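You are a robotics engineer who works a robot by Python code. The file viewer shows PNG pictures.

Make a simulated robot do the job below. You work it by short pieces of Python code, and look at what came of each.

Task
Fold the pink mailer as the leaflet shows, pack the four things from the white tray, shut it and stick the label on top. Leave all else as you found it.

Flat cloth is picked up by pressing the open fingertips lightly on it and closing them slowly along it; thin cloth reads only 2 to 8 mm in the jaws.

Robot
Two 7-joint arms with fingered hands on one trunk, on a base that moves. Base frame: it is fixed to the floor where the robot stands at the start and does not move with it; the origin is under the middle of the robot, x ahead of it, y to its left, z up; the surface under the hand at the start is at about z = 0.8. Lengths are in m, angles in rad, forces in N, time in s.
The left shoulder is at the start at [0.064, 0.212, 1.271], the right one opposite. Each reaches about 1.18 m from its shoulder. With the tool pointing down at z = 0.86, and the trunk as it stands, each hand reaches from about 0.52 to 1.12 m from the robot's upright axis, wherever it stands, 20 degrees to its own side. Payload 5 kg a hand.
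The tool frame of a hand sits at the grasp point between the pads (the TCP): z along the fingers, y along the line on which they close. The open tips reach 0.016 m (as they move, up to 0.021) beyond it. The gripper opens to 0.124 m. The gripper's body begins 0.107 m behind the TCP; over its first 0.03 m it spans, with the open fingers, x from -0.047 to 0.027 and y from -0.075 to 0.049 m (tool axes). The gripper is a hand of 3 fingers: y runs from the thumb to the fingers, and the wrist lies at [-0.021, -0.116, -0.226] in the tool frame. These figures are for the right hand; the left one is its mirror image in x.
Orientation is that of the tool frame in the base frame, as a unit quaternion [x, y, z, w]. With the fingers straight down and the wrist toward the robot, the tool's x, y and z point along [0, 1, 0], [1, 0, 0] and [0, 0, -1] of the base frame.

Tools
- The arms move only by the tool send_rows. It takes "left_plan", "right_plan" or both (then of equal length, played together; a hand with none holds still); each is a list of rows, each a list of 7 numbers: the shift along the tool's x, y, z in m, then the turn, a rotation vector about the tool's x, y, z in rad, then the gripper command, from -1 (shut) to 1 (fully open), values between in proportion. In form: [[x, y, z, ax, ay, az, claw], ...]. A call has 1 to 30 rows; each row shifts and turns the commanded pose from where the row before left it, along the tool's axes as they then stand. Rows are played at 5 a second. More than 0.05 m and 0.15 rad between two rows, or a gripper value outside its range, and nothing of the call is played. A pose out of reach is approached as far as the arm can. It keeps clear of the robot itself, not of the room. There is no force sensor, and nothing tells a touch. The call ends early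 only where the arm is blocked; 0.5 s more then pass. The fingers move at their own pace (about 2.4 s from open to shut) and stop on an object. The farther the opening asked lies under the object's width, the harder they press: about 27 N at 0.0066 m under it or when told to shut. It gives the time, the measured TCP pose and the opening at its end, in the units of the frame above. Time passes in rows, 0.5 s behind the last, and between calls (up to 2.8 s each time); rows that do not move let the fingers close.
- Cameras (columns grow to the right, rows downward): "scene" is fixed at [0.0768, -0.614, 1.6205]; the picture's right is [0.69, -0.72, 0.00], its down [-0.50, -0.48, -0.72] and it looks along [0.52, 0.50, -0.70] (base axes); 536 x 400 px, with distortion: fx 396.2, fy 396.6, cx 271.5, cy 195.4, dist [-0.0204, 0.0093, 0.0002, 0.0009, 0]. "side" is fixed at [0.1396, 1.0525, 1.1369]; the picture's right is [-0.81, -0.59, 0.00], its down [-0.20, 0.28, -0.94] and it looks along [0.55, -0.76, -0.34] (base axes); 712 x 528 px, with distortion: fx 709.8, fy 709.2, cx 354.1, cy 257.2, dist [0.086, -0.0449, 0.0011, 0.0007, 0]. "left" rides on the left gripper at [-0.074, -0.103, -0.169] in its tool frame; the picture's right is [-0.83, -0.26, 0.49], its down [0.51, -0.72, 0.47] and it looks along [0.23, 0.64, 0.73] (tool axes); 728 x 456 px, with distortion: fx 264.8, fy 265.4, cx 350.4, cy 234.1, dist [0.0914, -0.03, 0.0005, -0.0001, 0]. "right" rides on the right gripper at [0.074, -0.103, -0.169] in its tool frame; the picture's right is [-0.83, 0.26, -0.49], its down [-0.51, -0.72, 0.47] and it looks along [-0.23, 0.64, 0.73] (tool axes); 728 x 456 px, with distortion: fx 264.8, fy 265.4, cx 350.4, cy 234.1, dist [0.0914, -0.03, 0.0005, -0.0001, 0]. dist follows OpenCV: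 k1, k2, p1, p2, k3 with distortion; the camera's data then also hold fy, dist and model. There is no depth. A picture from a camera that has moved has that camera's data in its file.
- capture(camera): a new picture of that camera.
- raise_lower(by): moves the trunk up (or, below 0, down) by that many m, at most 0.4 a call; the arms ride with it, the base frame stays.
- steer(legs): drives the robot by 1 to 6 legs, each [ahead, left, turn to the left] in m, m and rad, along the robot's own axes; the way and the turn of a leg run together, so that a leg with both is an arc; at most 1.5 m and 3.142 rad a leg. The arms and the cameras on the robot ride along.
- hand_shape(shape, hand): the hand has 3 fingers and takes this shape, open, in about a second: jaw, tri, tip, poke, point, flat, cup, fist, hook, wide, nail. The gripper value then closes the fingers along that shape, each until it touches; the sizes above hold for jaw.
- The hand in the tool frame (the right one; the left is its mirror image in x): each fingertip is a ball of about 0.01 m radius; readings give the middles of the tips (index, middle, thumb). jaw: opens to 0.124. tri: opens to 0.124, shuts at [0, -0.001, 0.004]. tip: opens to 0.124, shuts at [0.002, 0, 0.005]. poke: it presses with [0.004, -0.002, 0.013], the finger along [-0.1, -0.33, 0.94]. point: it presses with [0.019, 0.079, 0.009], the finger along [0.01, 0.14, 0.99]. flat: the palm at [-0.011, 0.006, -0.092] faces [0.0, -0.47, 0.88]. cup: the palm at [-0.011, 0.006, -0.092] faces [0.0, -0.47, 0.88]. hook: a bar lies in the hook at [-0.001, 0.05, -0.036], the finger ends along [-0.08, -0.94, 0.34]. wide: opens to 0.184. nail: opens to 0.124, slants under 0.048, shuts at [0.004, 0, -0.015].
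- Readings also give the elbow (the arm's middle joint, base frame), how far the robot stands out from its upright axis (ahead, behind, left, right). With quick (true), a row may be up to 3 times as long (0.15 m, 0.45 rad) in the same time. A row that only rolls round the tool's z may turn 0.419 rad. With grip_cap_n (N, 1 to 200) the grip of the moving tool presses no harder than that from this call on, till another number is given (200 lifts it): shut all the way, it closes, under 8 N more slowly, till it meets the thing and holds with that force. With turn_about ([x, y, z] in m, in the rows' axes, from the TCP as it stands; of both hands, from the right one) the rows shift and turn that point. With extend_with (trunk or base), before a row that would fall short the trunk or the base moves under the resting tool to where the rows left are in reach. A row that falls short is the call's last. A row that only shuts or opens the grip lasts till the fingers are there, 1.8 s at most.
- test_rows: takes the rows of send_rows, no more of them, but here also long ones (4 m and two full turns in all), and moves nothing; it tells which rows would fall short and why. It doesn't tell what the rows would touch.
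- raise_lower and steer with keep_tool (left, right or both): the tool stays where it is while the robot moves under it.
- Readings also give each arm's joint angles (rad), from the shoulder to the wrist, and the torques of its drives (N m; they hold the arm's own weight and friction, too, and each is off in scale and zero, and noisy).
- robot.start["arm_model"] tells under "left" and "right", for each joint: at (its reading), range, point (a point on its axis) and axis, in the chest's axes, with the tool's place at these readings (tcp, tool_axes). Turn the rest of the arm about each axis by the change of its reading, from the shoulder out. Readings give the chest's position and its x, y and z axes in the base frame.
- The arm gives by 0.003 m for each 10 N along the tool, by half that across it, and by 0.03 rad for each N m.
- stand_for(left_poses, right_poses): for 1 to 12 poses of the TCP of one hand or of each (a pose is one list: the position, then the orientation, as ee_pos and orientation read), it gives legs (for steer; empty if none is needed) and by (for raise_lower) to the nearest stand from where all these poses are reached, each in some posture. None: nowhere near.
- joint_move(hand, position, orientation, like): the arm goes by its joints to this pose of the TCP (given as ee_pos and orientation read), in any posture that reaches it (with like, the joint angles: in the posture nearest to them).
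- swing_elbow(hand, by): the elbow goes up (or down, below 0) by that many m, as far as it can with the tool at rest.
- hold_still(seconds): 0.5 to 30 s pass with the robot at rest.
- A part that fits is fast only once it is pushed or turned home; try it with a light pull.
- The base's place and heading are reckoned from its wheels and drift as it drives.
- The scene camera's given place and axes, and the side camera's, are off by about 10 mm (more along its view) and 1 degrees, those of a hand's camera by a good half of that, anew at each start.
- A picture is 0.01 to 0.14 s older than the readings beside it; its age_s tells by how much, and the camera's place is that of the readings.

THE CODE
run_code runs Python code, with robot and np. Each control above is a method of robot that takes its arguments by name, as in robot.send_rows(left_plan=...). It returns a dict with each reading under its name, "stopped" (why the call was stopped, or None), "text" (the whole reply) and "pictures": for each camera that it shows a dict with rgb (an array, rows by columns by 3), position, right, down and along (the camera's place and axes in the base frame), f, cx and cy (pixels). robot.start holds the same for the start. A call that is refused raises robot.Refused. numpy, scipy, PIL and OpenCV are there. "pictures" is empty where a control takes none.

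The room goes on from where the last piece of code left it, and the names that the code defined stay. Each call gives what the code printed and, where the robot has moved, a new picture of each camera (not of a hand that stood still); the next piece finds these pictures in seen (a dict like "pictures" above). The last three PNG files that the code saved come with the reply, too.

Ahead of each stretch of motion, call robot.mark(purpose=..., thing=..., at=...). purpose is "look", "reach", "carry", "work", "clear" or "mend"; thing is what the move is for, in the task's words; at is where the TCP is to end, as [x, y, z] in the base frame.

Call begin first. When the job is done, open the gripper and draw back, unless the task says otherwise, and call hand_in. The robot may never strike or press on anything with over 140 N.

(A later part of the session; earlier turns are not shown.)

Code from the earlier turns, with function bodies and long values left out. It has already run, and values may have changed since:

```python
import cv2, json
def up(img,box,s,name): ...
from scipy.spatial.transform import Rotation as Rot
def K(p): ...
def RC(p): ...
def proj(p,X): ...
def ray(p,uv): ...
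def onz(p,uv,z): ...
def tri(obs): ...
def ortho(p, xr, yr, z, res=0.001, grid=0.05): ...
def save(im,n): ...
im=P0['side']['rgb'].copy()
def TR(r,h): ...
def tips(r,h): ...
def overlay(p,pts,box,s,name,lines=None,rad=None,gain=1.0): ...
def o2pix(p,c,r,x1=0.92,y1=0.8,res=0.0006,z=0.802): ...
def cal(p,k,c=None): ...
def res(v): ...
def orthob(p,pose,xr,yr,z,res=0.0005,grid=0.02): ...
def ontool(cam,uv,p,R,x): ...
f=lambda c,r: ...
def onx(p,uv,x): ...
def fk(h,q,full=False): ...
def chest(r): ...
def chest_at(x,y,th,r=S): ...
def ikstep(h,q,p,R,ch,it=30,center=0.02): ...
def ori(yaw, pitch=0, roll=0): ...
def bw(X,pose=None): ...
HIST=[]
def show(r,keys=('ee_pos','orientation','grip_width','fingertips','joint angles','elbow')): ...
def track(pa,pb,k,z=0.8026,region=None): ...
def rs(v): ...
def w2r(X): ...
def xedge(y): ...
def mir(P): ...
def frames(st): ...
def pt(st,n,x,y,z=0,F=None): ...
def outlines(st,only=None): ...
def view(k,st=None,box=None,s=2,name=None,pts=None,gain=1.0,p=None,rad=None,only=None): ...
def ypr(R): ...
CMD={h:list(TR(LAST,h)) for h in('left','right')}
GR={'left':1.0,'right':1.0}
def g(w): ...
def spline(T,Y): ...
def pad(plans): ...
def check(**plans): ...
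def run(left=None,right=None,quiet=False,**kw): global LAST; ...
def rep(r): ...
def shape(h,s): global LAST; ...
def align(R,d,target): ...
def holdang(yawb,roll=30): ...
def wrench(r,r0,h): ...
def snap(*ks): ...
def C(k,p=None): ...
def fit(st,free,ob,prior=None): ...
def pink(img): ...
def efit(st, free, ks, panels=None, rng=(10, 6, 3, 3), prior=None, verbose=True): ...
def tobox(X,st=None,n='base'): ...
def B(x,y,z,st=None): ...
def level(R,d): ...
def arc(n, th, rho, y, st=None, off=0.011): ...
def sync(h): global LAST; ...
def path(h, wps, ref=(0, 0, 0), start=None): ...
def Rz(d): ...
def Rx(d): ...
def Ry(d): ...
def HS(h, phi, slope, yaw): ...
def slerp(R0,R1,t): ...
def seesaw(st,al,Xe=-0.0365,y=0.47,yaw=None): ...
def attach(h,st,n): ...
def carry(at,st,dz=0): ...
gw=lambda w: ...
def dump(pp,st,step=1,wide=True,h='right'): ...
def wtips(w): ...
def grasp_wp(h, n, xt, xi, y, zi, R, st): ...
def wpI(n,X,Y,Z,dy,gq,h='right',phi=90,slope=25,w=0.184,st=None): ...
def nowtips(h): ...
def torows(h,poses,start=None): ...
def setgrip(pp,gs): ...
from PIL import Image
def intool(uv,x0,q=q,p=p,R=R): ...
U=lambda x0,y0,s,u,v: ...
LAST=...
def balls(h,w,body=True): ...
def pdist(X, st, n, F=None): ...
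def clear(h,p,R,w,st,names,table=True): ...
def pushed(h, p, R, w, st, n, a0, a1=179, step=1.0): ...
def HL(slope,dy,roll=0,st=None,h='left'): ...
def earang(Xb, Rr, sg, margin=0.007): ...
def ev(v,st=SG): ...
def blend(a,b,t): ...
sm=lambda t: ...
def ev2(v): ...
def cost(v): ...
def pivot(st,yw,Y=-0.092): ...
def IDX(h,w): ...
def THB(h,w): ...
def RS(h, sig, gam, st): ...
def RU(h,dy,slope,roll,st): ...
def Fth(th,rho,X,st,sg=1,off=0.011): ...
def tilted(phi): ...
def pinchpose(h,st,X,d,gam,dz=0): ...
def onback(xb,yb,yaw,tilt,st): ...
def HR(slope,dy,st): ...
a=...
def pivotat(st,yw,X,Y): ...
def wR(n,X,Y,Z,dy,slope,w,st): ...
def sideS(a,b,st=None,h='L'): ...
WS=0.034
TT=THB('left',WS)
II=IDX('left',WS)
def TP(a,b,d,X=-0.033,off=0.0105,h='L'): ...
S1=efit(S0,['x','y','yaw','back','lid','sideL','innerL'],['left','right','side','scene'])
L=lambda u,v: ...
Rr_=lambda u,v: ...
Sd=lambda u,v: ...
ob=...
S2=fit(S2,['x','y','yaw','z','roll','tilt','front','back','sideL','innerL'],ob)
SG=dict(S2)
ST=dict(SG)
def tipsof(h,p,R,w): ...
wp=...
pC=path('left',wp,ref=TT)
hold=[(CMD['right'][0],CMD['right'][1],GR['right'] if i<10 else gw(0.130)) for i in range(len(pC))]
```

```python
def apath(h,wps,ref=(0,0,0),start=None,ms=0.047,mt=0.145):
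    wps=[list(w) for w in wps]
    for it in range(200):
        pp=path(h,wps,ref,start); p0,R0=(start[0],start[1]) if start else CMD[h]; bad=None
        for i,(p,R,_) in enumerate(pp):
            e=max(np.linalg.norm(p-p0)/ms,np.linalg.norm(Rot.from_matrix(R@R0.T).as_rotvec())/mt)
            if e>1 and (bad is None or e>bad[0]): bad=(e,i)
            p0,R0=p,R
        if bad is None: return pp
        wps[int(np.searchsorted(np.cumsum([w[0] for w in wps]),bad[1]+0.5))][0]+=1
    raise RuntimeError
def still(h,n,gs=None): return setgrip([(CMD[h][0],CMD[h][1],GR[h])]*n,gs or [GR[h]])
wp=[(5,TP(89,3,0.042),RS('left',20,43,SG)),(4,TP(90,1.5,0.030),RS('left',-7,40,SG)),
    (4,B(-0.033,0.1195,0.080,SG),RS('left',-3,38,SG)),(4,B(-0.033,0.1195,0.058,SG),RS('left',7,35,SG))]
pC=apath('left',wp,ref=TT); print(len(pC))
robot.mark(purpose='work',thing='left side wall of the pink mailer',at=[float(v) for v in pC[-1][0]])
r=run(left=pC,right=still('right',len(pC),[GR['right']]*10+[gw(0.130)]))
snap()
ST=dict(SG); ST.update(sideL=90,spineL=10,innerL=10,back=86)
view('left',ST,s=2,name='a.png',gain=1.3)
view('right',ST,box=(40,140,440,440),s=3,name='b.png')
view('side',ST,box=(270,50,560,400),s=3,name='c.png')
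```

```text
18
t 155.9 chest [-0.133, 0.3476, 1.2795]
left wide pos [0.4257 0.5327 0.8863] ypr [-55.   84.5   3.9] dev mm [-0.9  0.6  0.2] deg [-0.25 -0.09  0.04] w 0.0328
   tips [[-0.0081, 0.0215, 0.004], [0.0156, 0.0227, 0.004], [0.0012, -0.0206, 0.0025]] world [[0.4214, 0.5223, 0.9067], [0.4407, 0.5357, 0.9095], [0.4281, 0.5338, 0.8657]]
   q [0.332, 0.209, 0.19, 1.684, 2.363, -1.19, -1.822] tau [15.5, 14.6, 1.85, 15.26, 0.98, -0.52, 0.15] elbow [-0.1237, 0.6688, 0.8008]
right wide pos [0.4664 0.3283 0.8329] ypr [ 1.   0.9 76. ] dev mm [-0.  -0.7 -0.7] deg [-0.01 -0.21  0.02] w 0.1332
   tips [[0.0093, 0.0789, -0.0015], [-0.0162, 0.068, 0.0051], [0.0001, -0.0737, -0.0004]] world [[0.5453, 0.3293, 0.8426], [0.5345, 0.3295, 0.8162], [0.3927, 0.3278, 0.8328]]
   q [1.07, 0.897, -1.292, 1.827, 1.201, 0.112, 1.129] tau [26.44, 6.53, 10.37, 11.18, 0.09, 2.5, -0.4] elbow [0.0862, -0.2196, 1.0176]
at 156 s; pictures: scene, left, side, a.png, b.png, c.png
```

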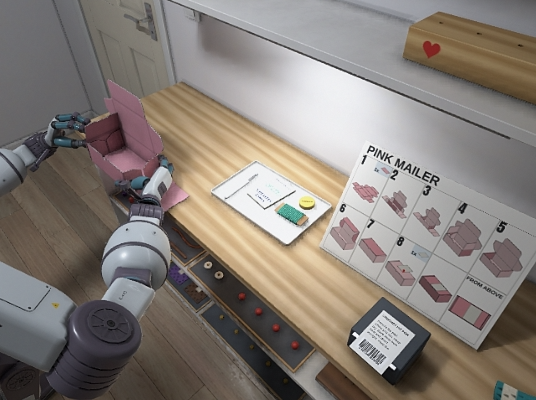

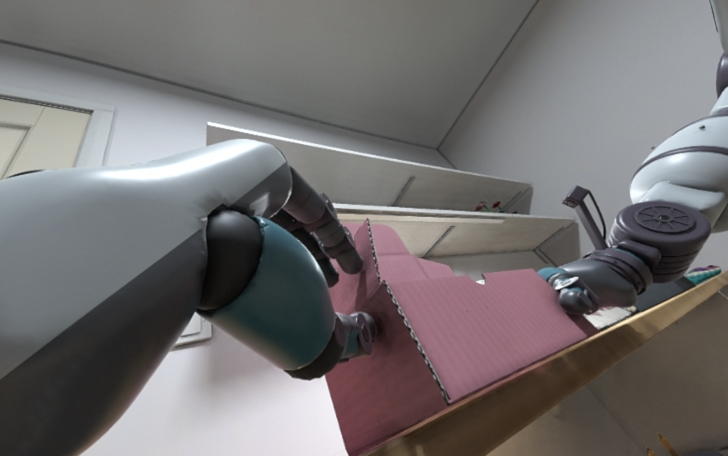

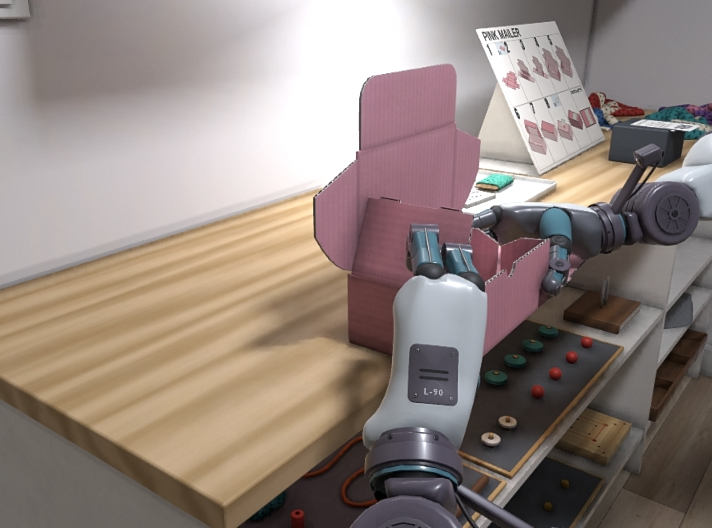

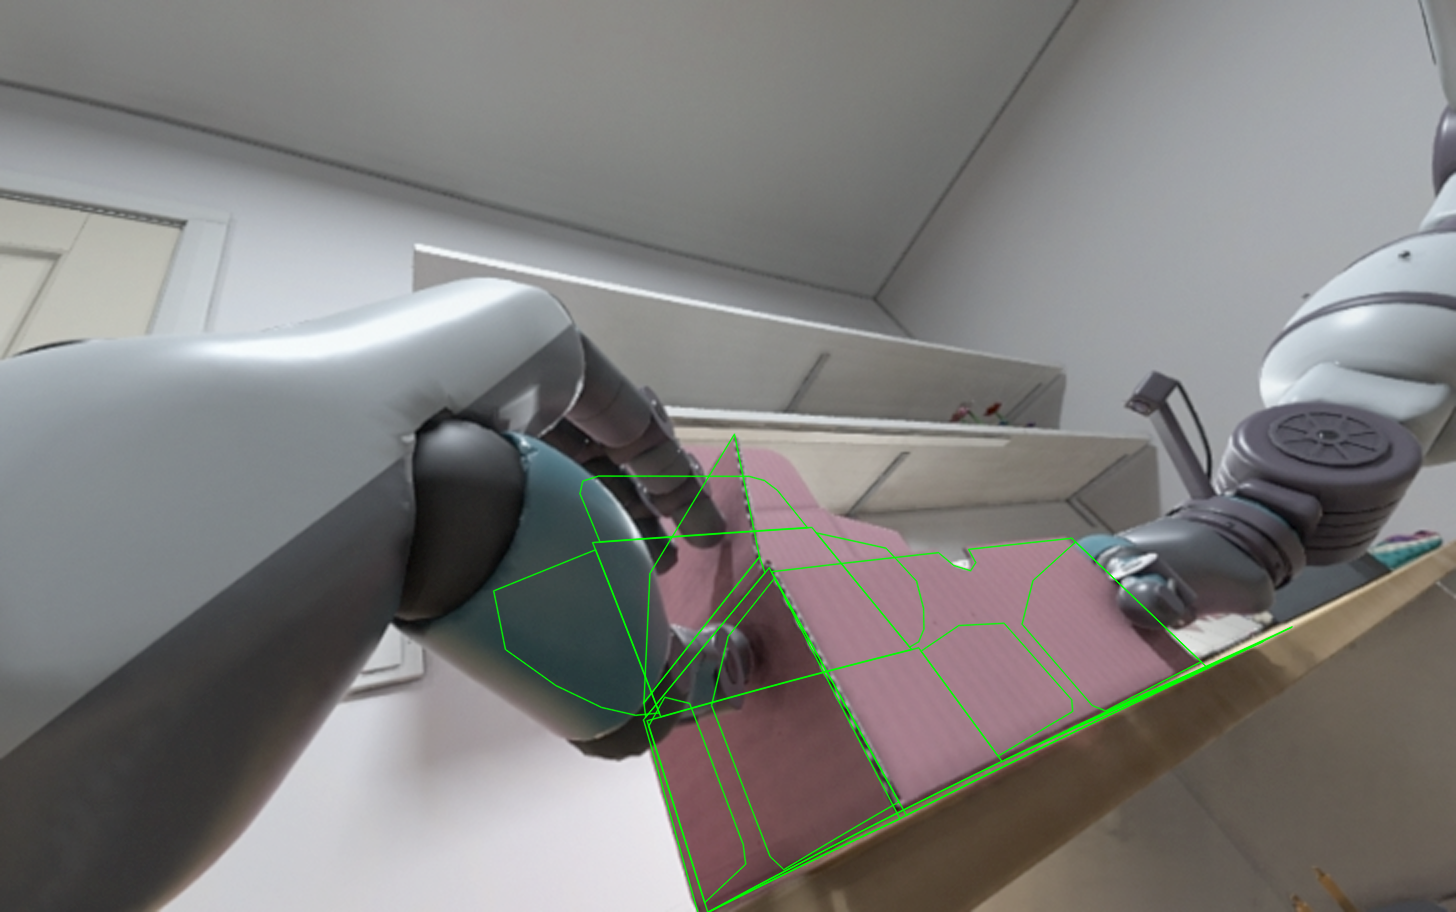

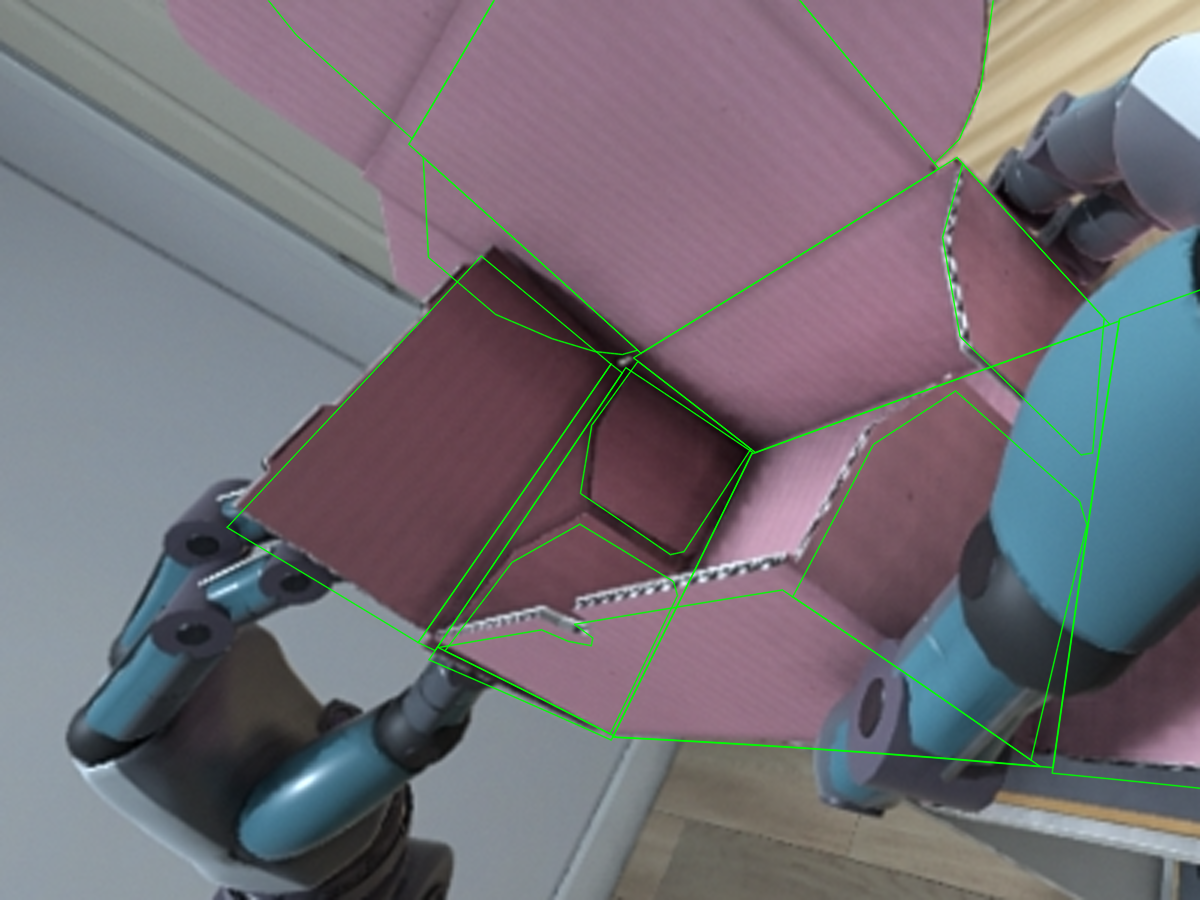

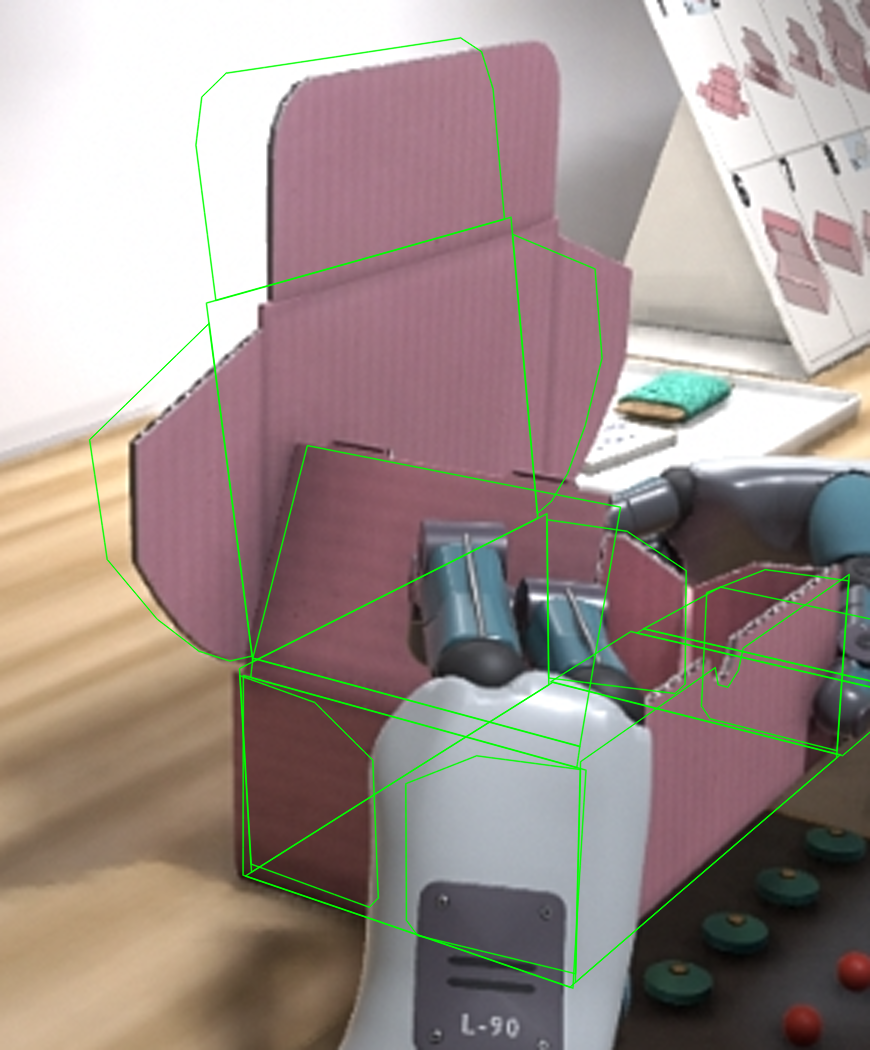

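```python
S0=dict(ST); S0.update(back=87,lid=1)
S1=efit(S0,['x','y','yaw','back','lid','front','tilt','z','roll'],['left','right','side','scene'],panels=['base','front','back','lid','tuck','dustL','dustR','sideR','innerR'])
print(np.round(tobox(nowtips('left'),S1,'base'),4).tolist()); print(np.round(tobox(nowtips('right'),S1,'base'),4).tolist())
view('left',S1,box=(300,200,620,456),s=4,name='a.png',gain=1.4)
view('right',S1,box=(120,170,440,410),s=4,name='b.png')
view('side',S1,box=(300,150,600,400),s=4,name='c.png')
```

```text
{'x': 0.4626, 'y': 0.4112, 'yaw': 0.4846, 'back': 91.4824, 'lid': -1.0682, 'front': 91.8533, 'tilt': -1.3835, 'z': 0.0013, 'roll': -0.675} n 824 med 0.56 {'le:base': 76, 'le:front': 65, 'le:back': 20, 'le:lid': 3, 'le:tuck': 23, 'le:dustR': 16, 'le:sideR': 46, 'le:innerR': 34, 'ri:base': 25, 'ri:front': 32, 'ri:back': 2, 'ri:lid': 2, 'ri:tuck': 43, 'ri:dustL': 13, 'ri:dustR': 27, 'ri:sideR': 12, 'ri:innerR': 8, 'si:base': 27, 'si:front': 30, 'si:lid': 3, 'si:tuck': 47, 'si:dustL': 28, 'si:dustR': 27, 'si:sideR': 3, 'si:innerR': 13, 'sc:base': 29, 'sc:front': 40, 'sc:back': 10, 'sc:lid': 5, 'sc:tuck': 45, 'sc:dustL': 17, 'sc:dustR': 28, 'sc:sideR': 2, 'sc:innerR': 23}
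[[-0.0422, 0.1099, 0.1038], [-0.0222, 0.1237, 0.1084], [-0.0341, 0.1223, 0.0641]]
[[0.0797, -0.0814, 0.0414], [0.0713, -0.082, 0.0152], [-0.072, -0.082, 0.0267]]
at 156 s; pictures: scene, side, a.png, b.png, c.png
```

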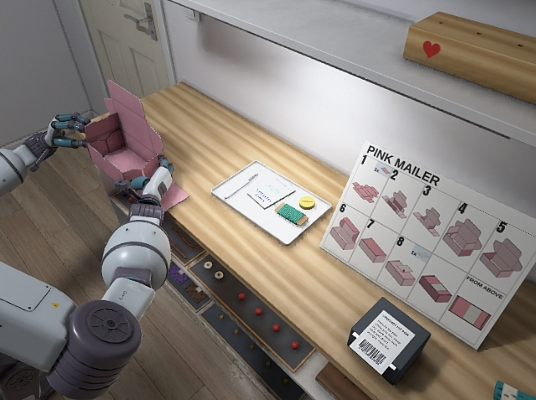

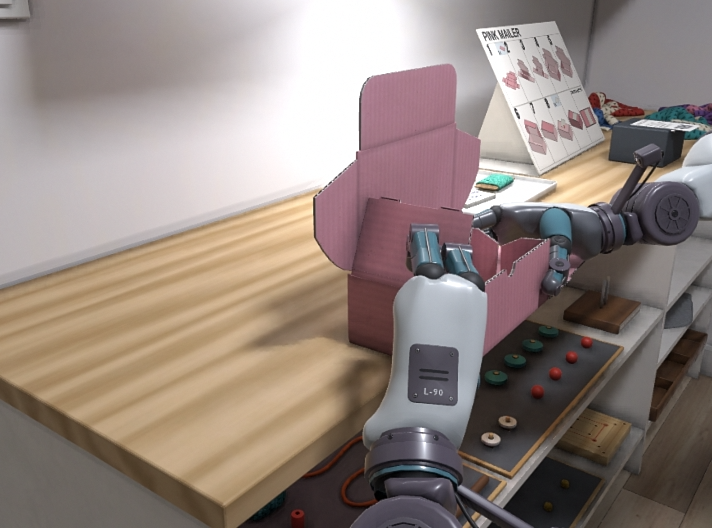

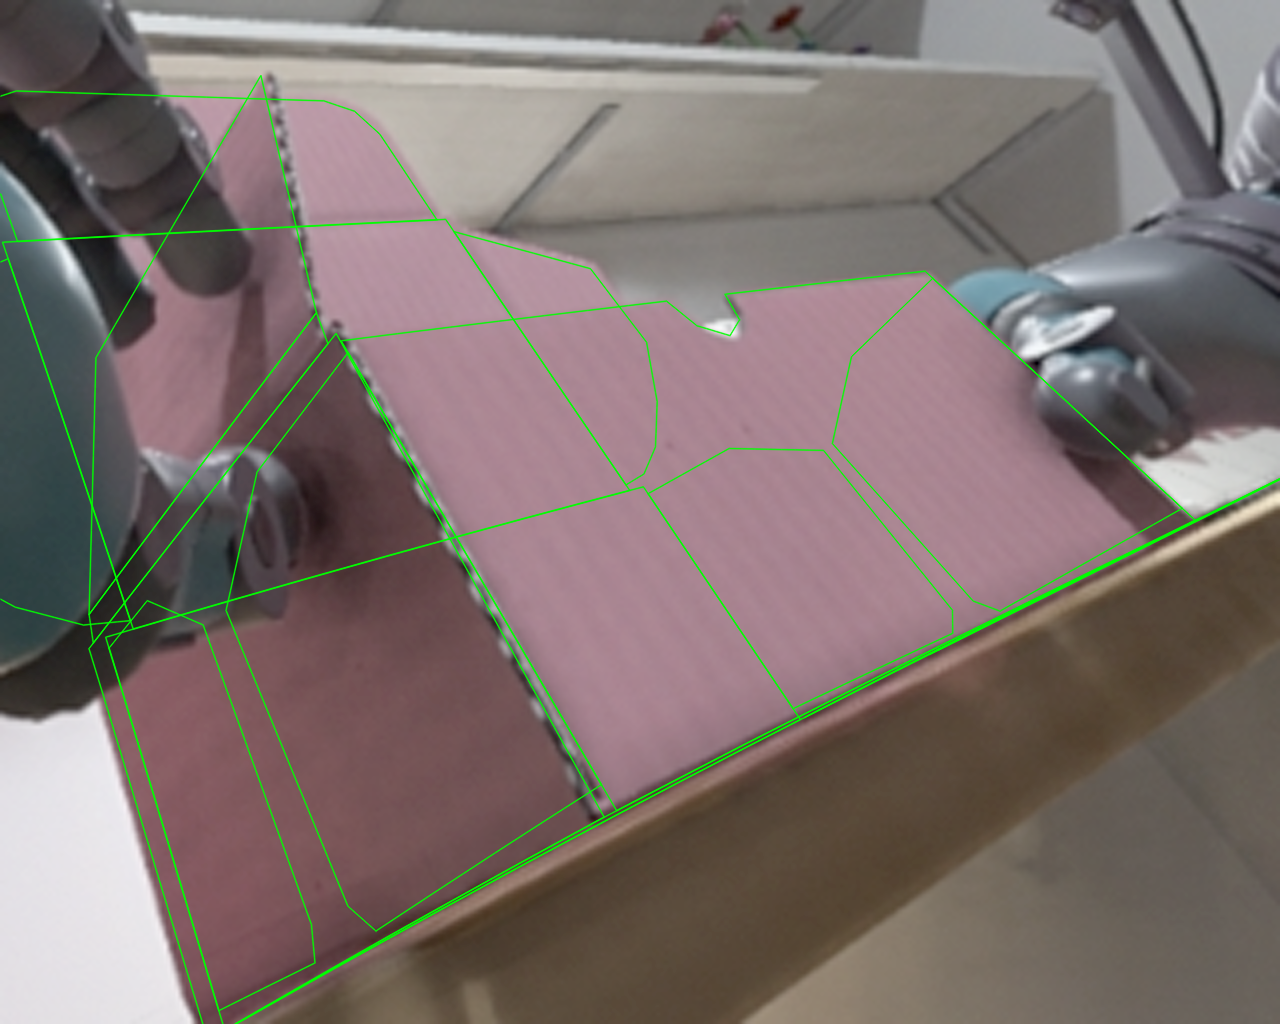

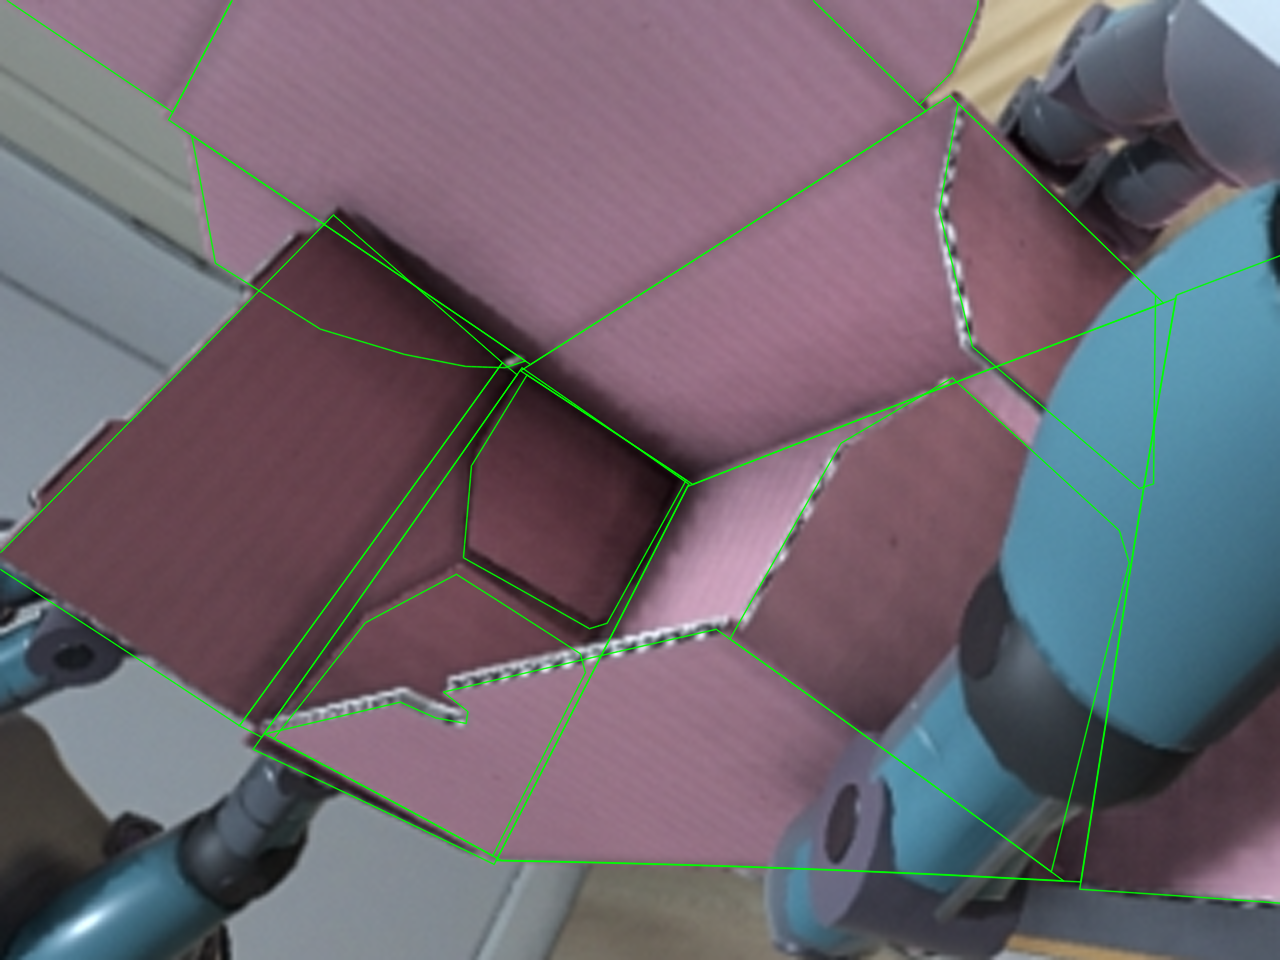

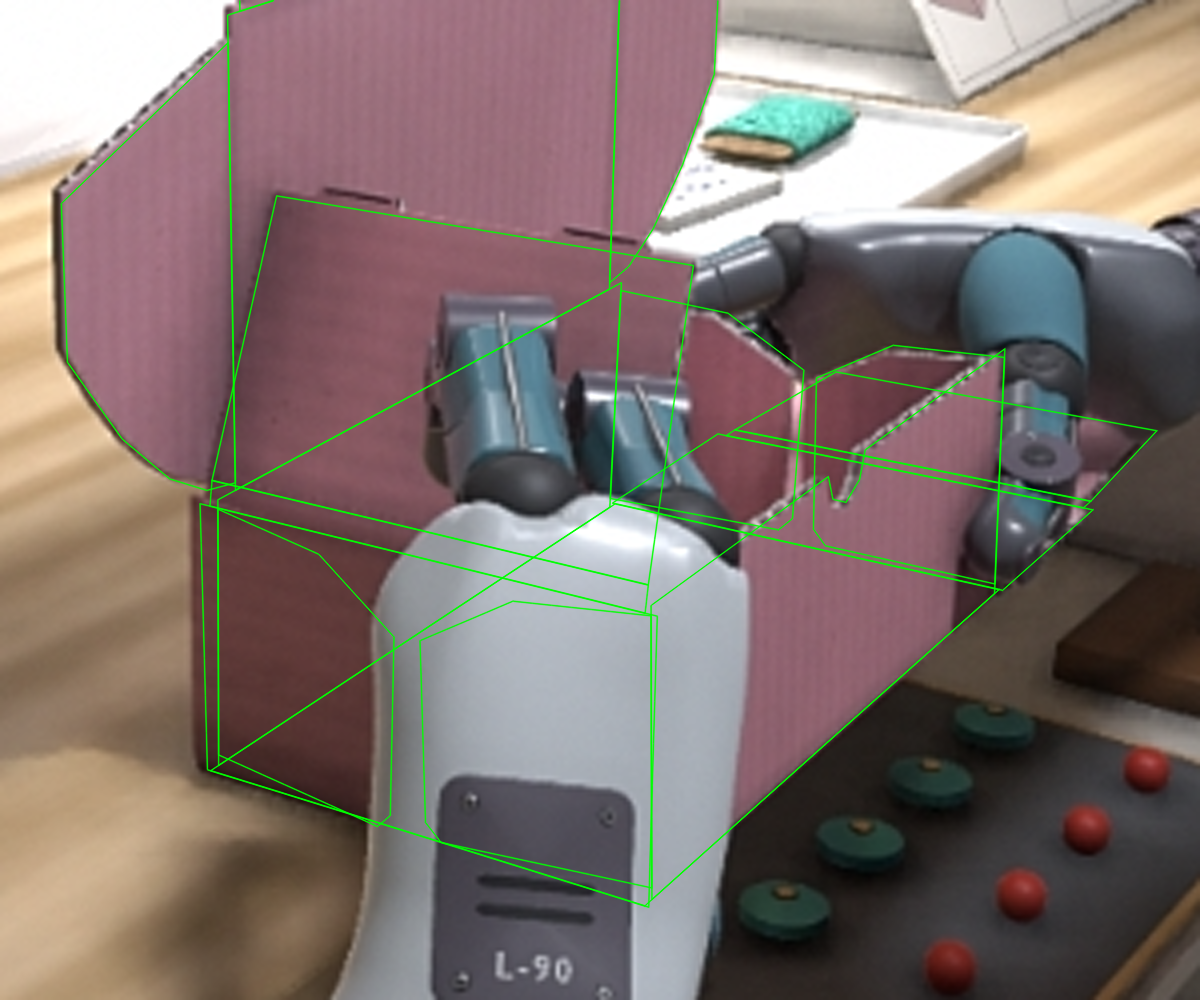

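```python
L=lambda u,v:U(300,200,4,u,v); Rr_=lambda u,v:U(120,170,4,u,v); Sd=lambda u,v:U(300,150,4,u,v)
ob=[('left','sideL',-0.0625,0.108,L(598,815)),('left','sideL',-0.0625,0.181,L(336,325)),('left','innerL',-0.0557,0.2587,L(270,76)),
('left','front',-0.135,-0.1045,L(925,271)),('left','front',-0.135,0.011,L(667,301)),('left','front',-0.135,-0.011,L(727,294)),('left','base',-0.0615,-0.108,L(1195,520)),
('right','innerL',0.0557,0.2587,Rr_(338,210)),('right','sideL',-0.0625,0.181,Rr_(250,741)),('right','front',-0.135,-0.1045,Rr_(735,622)),('right','front',-0.135,0.1045,Rr_(268,726)),
('right','back',0.135,-0.1045,Rr_(958,97)),('right','base',-0.0615,0.108,Rr_(497,858)),
('side','innerL',0.0557,0.2587,Sd(277,196)),('side','innerL',-0.0557,0.2587,Sd(692,266)),('side','sideL',0.0625,0.181,Sd(193,502)),('side','base',0.0615,0.108,Sd(200,768)),('side','front',-0.135,-0.1045,Sd(1005,352))]
S2=dict(S1); S2.update(spineL=10)
S2=fit(S2,['x','y','yaw','z','roll','tilt','front','back','sideL','innerL'],ob)
print(np.round(tobox(nowtips('left'),S2,'base'),4).tolist())
def beta(h,p,R,w,st,a=90,b0=90):
    n=h[0].upper(); P,Rr,N=balls(h,w,False); m=np.array([s[0]!='t' for s in N]); X=(p+P@R.T)[m]; Rr=Rr[m]; N=N[m]; last=None
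    for b in np.arange(b0,275,0.5):
        s=sideS(a,(b-a)/2,st,n); d,Lc,e=pdist(X,s,'inner'+n); d=d-Rr; d=np.where(Lc[:,2]>0,np.where(e>0,-1,d),d); i=d.argmin()
        if d[i]>0: return b,last,s
        last=(str(N[i]),round(float(Lc[i,0]),3),round(abs(float(Lc[i,1]))-0.1875,3))
    return b,last,s
SG=dict(S2); SG.update(z=0,roll=0,tilt=0)
wp=[(3,B(-0.032,0.1195,0.063,SG),RS('left',28,29,SG)),(3,B(-0.031,0.1195,0.065,SG),RS('left',47,22,SG)),(3,B(-0.030,0.1195,0.061,SG),RS('left',62,16,SG)),
    (3,B(-0.030,0.1195,0.059,SG),RS('left',80,12,SG)),(3,B(-0.030,0.1195,0.056,SG),RS('left',97,10,SG))]
pD=apath('left',wp,ref=TT); b=100
for p,R,gr in pD:
    b,last,s=beta('left',p,R,WS,SG,b0=b-3)
    print(b,last,np.round(tobox(np.array([p+R@II,p+R@TT]),SG,'base'),3).tolist(), clear('left',p,R,WS,s,['sideL','spineL','dustL','lid','front'],False))
check(left=pD)
```

```text
{'x': 0.464, 'y': 0.411, 'yaw': 0.6947, 'z': 0.001, 'roll': -0.2036, 'tilt': -1.412, 'front': 91.0918, 'back': 92.1067, 'sideL': 89.0865, 'innerL': 12.3409} res [0.7, -0.9, -0.7, 2.1, -0.6, 1.1, 0.2, 1.4, -0.0, 0.6, -0.4, 0.8, 0.4, 0.8, 0.3, 0.1, 1.0, 0.7, -1.1, 0.2, -0.7, 1.0, -0.5, -0.2, -0.4, -0.8, 0.1, -0.3, 0.4, -0.7, 0.8, -0.4, 1.8, -0.6, -1.0, -0.4]
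[[-0.0432, 0.1111, 0.1032], [-0.0231, 0.1249, 0.1077], [-0.0351, 0.1232, 0.0634]]
116.5 ('i2', -0.04, 0.029) [[-0.04, 0.104, 0.11], [-0.033, 0.121, 0.059]] {'sideL': (0.0018, 't2'), 'spineL': (0.0083, 't2'), 'dustL': (0.0661, 'm2'), 'lid': (0.0686, 'm2'), 'front': (0.0208, 't2')}
129.0 ('i2', -0.039, 0.03) [[-0.039, 0.096, 0.109], [-0.033, 0.12, 0.061]] {'sideL': (0.0007, 't2'), 'spineL': (0.0061, 't2'), 'dustL': (0.0651, 'm2'), 'lid': (0.0658, 'm2'), 'front': (0.0208, 't2')}
139.5 ('i2', -0.039, 0.031) [[-0.039, 0.089, 0.107], [-0.032, 0.12, 0.062]] {'sideL': (0.0002, 't2'), 'spineL': (0.0047, 't2'), 'dustL': (0.0643, 'm2'), 'lid': (0.0644, 'm2'), 'front': (0.0211, 't2')}
148.0 ('i2', -0.039, 0.032) [[-0.039, 0.085, 0.105], [-0.032, 0.119, 0.063]] {'sideL': (0.0002, 't2'), 'spineL': (0.0041, 't2'), 'dustL': (0.0639, 'm2'), 'lid': (0.0638, 'm2'), 'front': (0.0214, 't2')}
156.0 ('i2', -0.039, 0.032) [[-0.038, 0.08, 0.101], [-0.031, 0.119, 0.064]] {'sideL': (0.0002, 't2'), 'spineL': (0.0037, 't2'), 'dustL': (0.0639, 'm2'), 'lid': (0.0633, 'm2'), 'front': (0.0217, 't2')}
163.5 ('i2', -0.039, 0.032) [[-0.038, 0.077, 0.098], [-0.031, 0.119, 0.064]] {'sideL': (0.0003, 't2'), 'spineL': (0.0035, 't2'), 'dustL': (0.0642, 'm2'), 'lid': (0.0628, 'm2'), 'front': (0.0214, 'i2')}
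172.0 ('i2', -0.039, 0.032) [[-0.038, 0.074, 0.093], [-0.031, 0.119, 0.063]] {'sideL': (0.0003, 't2'), 'spineL': (0.0041, 't2'), 'dustL': (0.0646, 'm2'), 'lid': (0.0624, 'm2'), 'front': (0.0183, 'i2')}
181.5 ('i2', -0.038, 0.032) [[-0.038, 0.072, 0.088], [-0.03, 0.12, 0.062]] {'sideL': (0.0003, 't2'), 'spineL': (0.0053, 't2'), 'dustL': (0.065, 'm2'), 'lid': (0.062, 'm2'), 'front': (0.0151, 'i2')}
190.5 ('i2', -0.038, 0.032) [[-0.038, 0.07, 0.082], [-0.03, 0.119, 0.06]] {'sideL': (0.0004, 't2'), 'spineL': (0.0064, 't2'), 'dustL': (0.0656, 'm2'), 'lid': (0.0617, 'm2'), 'front': (0.0126, 'i2')}
198.5 ('i2', -0.038, 0.033) [[-0.038, 0.068, 0.077], [-0.03, 0.119, 0.06]] {'sideL': (0.0004, 't2'), 'spineL': (0.0064, 't2'), 'dustL': (0.0665, 'm2'), 'lid': (0.0617, 'm2'), 'front': (0.0111, 'i2')}
206.5 ('i2', -0.038, 0.035) [[-0.038, 0.067, 0.071], [-0.03, 0.119, 0.059]] {'sideL': (0.0005, 't2'), 'spineL': (0.0062, 't2'), 'dustL': (0.0675, 'm2'), 'lid': (0.0618, 'm2'), 'front': (0.0096, 'i2')}
214.0 ('i2', -0.038, 0.037) [[-0.038, 0.066, 0.064], [-0.03, 0.119, 0.058]] {'sideL': (0.0005, 't2'), 'spineL': (0.0055, 't2'), 'dustL': (0.0683, 'm2'), 'lid': (0.0619, 'm2'), 'front': (0.0084, 'i2')}
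222.0 ('i2', -0.039, 0.04) [[-0.038, 0.065, 0.057], [-0.03, 0.119, 0.057]] {'sideL': (0.0006, 't2'), 'spineL': (0.0048, 't2'), 'dustL': (0.0695, 'm2'), 'lid': (0.0627, 'm2'), 'front': (0.0072, 'i1')}
229.0 ('i2', -0.039, 0.043) [[-0.038, 0.066, 0.05], [-0.03, 0.119, 0.056]] {'sideL': (0.0006, 't2'), 'spineL': (0.0033, 't2'), 'dustL': (0.0703, 'palm'), 'lid': (0.0641, 'm2'), 'front': (0.0059, 'i1')}
233.0 ('i2', -0.039, 0.045) [[-0.038, 0.066, 0.046], [-0.03, 0.119, 0.055]] {'sideL': (0.0007, 't2'), 'spineL': (0.0025, 't2'), 'dustL': (0.07, 'palm'), 'lid': (0.065, 'm2'), 'front': (0.0049, 'i1')}
left rows 15 max step 0.005 turn 0.141 ik err 0.0000 margin 0.51 elbow [0.09 0.87 0.97] q [ 0.94  0.74 -0.6   2.    1.2  -1.43 -0.82]
every row is in reach
left fingertips at the last pose, as now bent (base frame): [[0.425, 0.483, 0.848], [0.449, 0.481, 0.852], [0.433, 0.523, 0.857]]
at 156 s; pictures: scene, side
```

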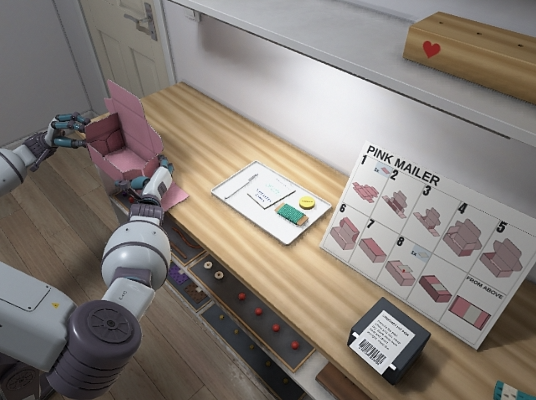

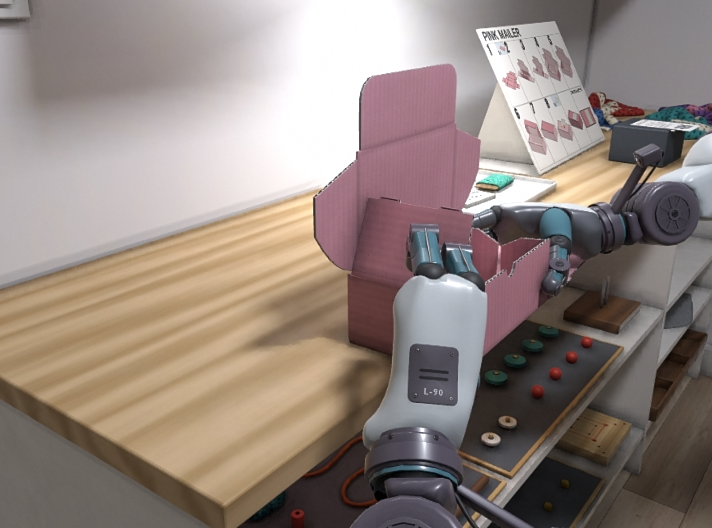

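```python
r=robot.capture(camera='left'); print([k for k in r.keys()]); print(r['text'][:1500])
p,R=TR(LAST,'left'); print(np.round((nowtips('left')-p)@R,4))
print(HIST[-2]['left_fingertips'],HIST[-2]['left_grip_width'],HIST[-1]['left_fingertips'],HIST[-1]['left_grip_width'])
a=HIST[-2]['pictures']['left']['rgb']; b=r['pictures']['left']['rgb']
from PIL import Image
im=np.concatenate([a[190:390,270:410],b[190:390,270:410]],1); im=np.clip(im*1.5,0,255).astype(np.uint8)
Image.fromarray(im).resize((280*5,1000),Image.BICUBIC).save('a.png')
print(proj(C('left'),nowtips('left'))); print(proj(C('left'),np.array([p+R@II,p+R@TT])))
```

```text
['stopped', 'text', 'taken', 'pictures']
taken
[[-0.0078  0.0208  0.0047]
 [ 0.0168  0.0231  0.0044]
 [ 0.002  -0.0203  0.0028]]
[[-0.008, 0.0268, 0.0052], [0.0155, 0.0257, 0.0045], [0.0004, -0.027, 0.0041]] 0.0321 [[-0.0081, 0.0215, 0.004], [0.0156, 0.0227, 0.004], [0.0012, -0.0206, 0.0025]] 0.0328
Traceback (most recent call last):
  File "code110", line 4, in <module>
    a=HIST[-2]['pictures']['left']['rgb']; b=r['pictures']['left']['rgb']
      ~~~~~~~~~~~~~~~~~~~~^^^^^^^^
KeyError: 'left'
at 156 s; pictures: scene, side
```

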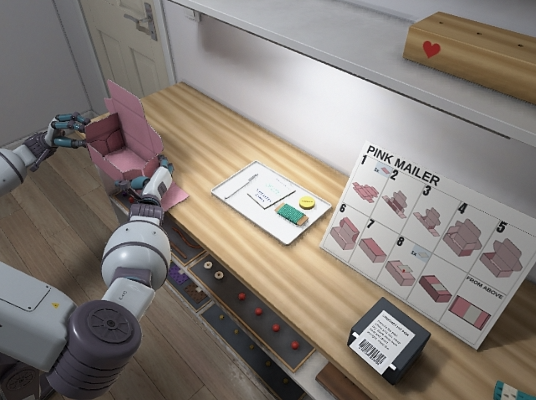

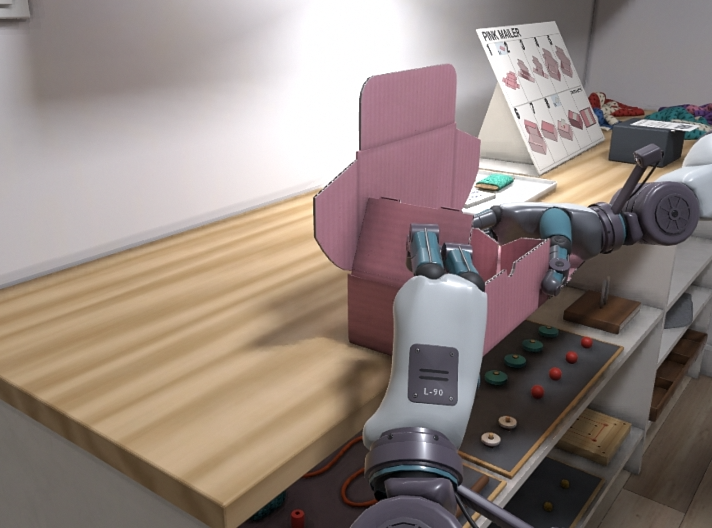

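```python
T=nowtips('left'); p,R=TR(LAST,'left')
T2=np.array([p+R@II,p+R@TT])
def circ(k,P,box,s,name,cols,gain=1.4,rad=0.01):
    q=C(k); im=np.clip(q['rgb'][box[1]:box[3],box[0]:box[2]]*gain,0,255).astype(np.uint8); im=cv2.resize(im,None,fx=s,fy=s,interpolation=cv2.INTER_CUBIC)
    for X,c in zip(P,cols):
        d=X-q['position']; d/=np.linalg.norm(d); u=np.cross(d,[0,0,1.]); u/=np.linalg.norm(u); v=np.cross(d,u); t=np.linspace(0,2*np.pi,40)[:,None]
        uv=(proj(q,X+rad*(np.cos(t)*u+np.sin(t)*v))+0.5-box[:2])*s-0.5
        cv2.polylines(im,[np.int32(np.round(uv*8))],True,c,1,cv2.LINE_AA,3)
    Image.fromarray(im).save(name)
from PIL import Image
cols=[(0,255,0)]*3+[(255,255,0)]*2
circ('left',list(T)+list(T2),(270,190,420,390),5,'a.png',cols)
circ('right',list(T)+list(T2),(60,280,240,420),6,'b.png',cols)
circ('right',list(nowtips('right')),(340,150,460,260),8,'c.png',cols)
```

```text
at 156 s; pictures: scene, side, a.png, b.png, c.png
```

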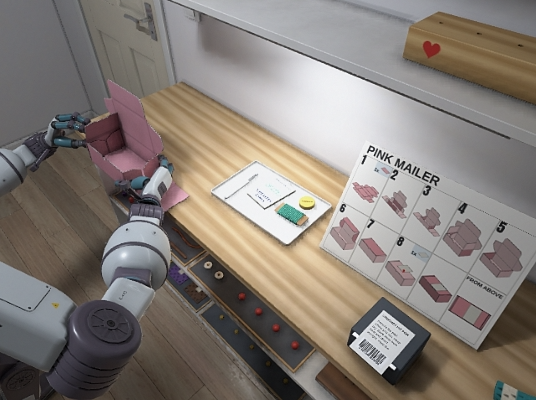

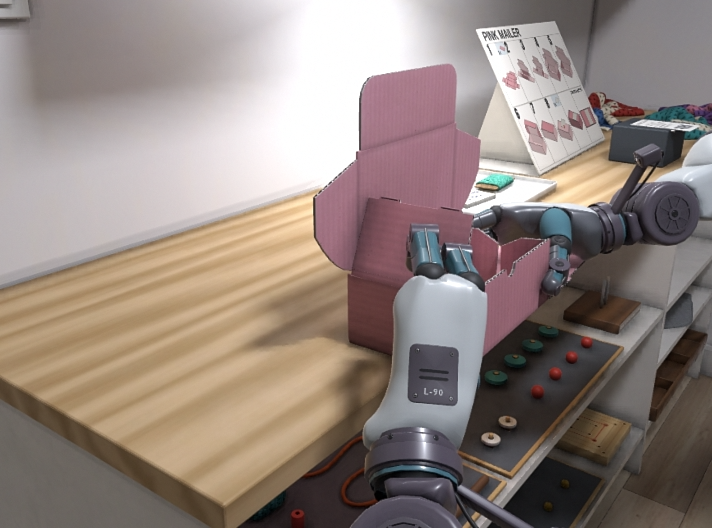

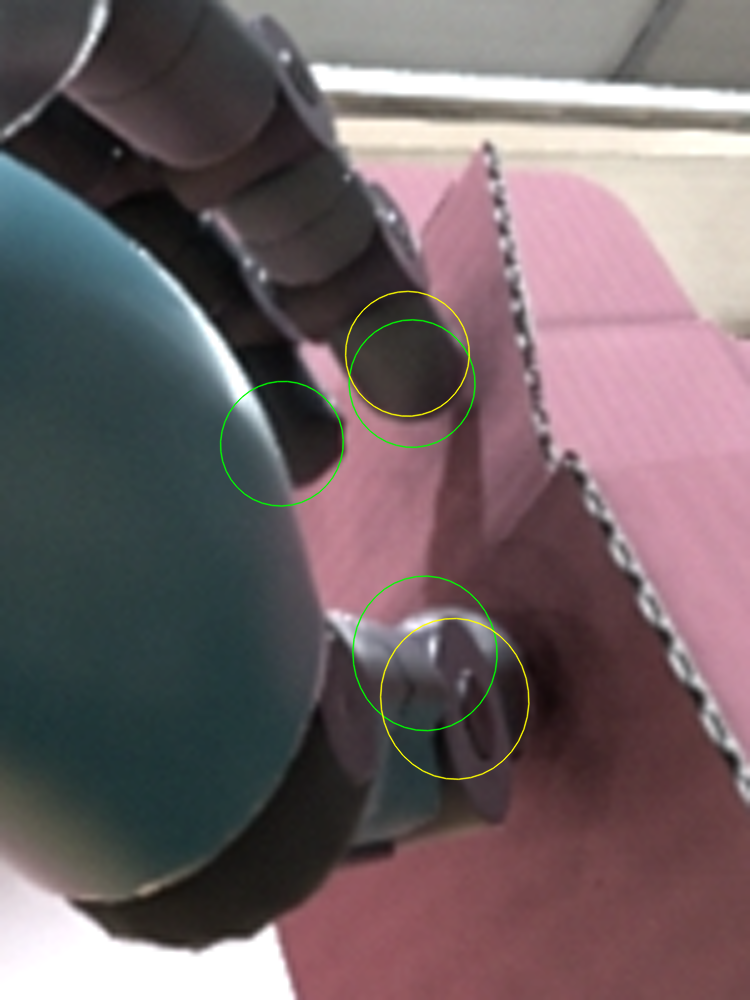

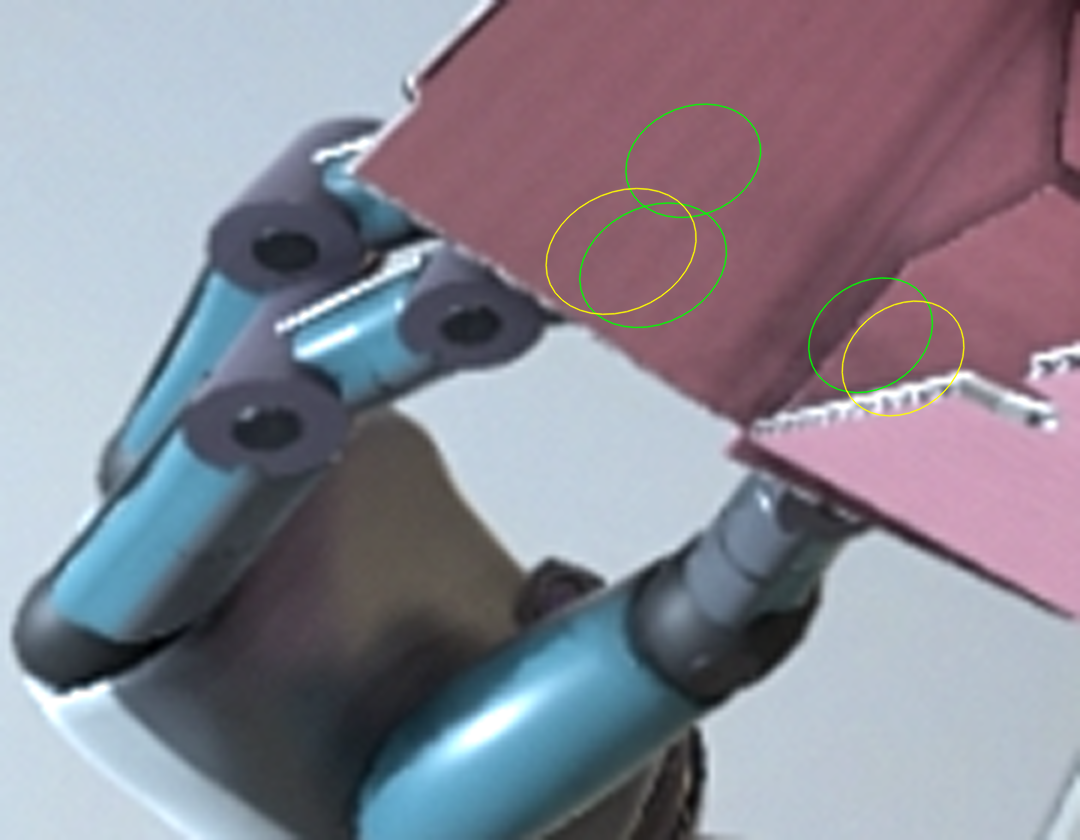

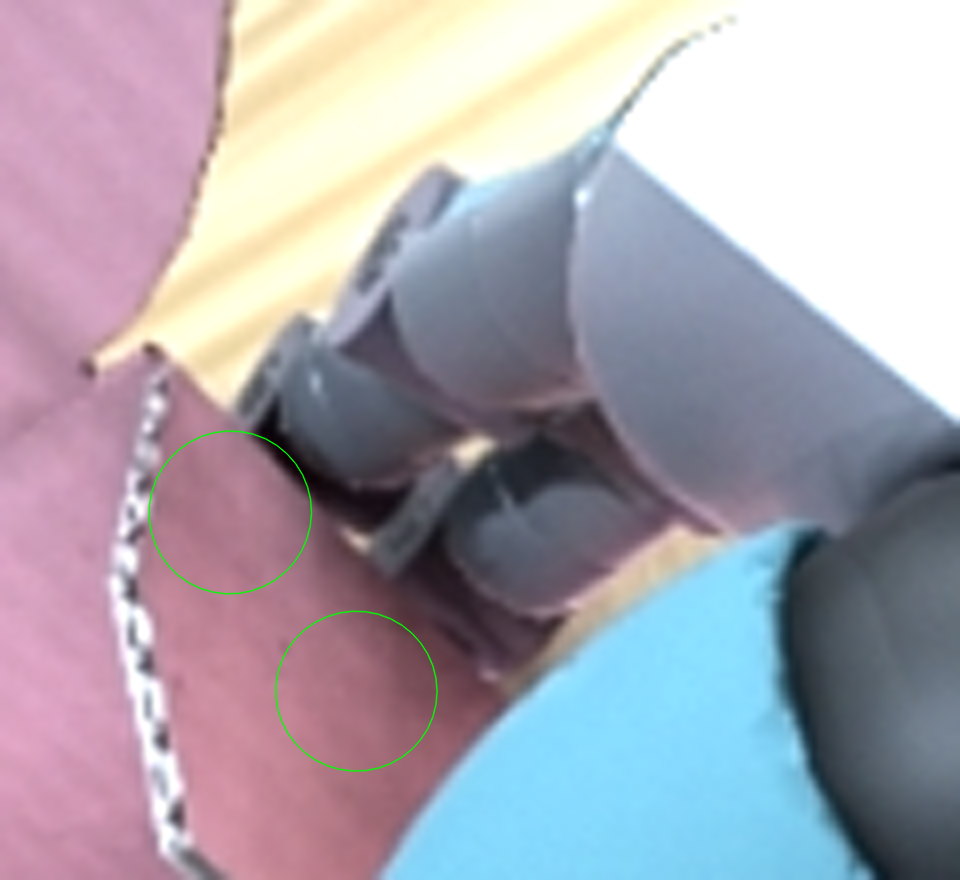

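```python
print(tobox(np.array([p+R@TT]),SG,'base'))
YT=0.1208
wp=[(3,B(-0.034,YT+0.0005,0.063,SG),RS('left',28,29,SG)),(3,B(-0.032,YT,0.065,SG),RS('left',47,22,SG)),(3,B(-0.030,YT,0.061,SG),RS('left',62,16,SG)),
    (3,B(-0.029,YT,0.059,SG),RS('left',80,12,SG)),(3,B(-0.028,YT,0.056,SG),RS('left',97,10,SG))]
pD=apath('left',wp,ref=TT); print(len(pD))
robot.mark(purpose='work',thing='left inner wall of the pink mailer',at=[float(v) for v in pD[-1][0]])
r=run(left=pD[:8])
snap()
b,last,ST=beta('left',*CMD['left'],WS,SG); print(b,last)
view('left',ST,s=2,name='a.png',gain=1.3)
view('right',ST,box=(120,170,440,410),s=4,name='b.png')
view('side',ST,box=(300,150,600,400),s=4,name='c.png')
```

```text
[[-0.03476156  0.12250927  0.05740691]]
15
t 158.0 chest [-0.1334, 0.3474, 1.2791]
left wide pos [0.4297 0.5114 0.8812] ypr [-79.3  34.3  15.1] dev mm [-1.4  1.2  0.5] deg [ 0.15 -0.19  0.18] w 0.0289
   tips [[-0.0083, 0.0232, 0.0049], [0.0157, 0.0235, 0.0039], [0.0001, -0.0267, 0.0028]] world [[0.4236, 0.4879, 0.8877], [0.4461, 0.4925, 0.8949], [0.4304, 0.5324, 0.8645]]
   q [0.55, 0.698, -0.171, 1.923, 1.772, -1.089, -1.325] tau [20.14, 23.66, 9.67, 10.98, 1.33, 0.67, 0.05] elbow [-0.0337, 0.8615, 0.9097]
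right wide pos [0.4659 0.3288 0.8325] ypr [ 2.2  2.1 76.1] dev mm [-0.5 -0.2 -1.1] deg [ 0.16 -0.5  -0.  ] w 0.1317
   tips [[0.0093, 0.0747, -0.0003], [-0.016, 0.0683, 0.0057], [-0.0019, -0.0721, 0.0019]] world [[0.5405, 0.3309, 0.8423], [0.5343, 0.3306, 0.8162], [0.3938, 0.33, 0.8296]]
   q [1.059, 0.895, -1.278, 1.827, 1.201, 0.112, 1.119] tau [26.11, 7.83, 10.78, 11.31, 0.24, 2.31, -0.45] elbow [0.0869, -0.2169, 1.012]
181.5 ('i2', -0.039, 0.03)
at 158 s; pictures: scene, left, side, a.png, b.png, c.png
```

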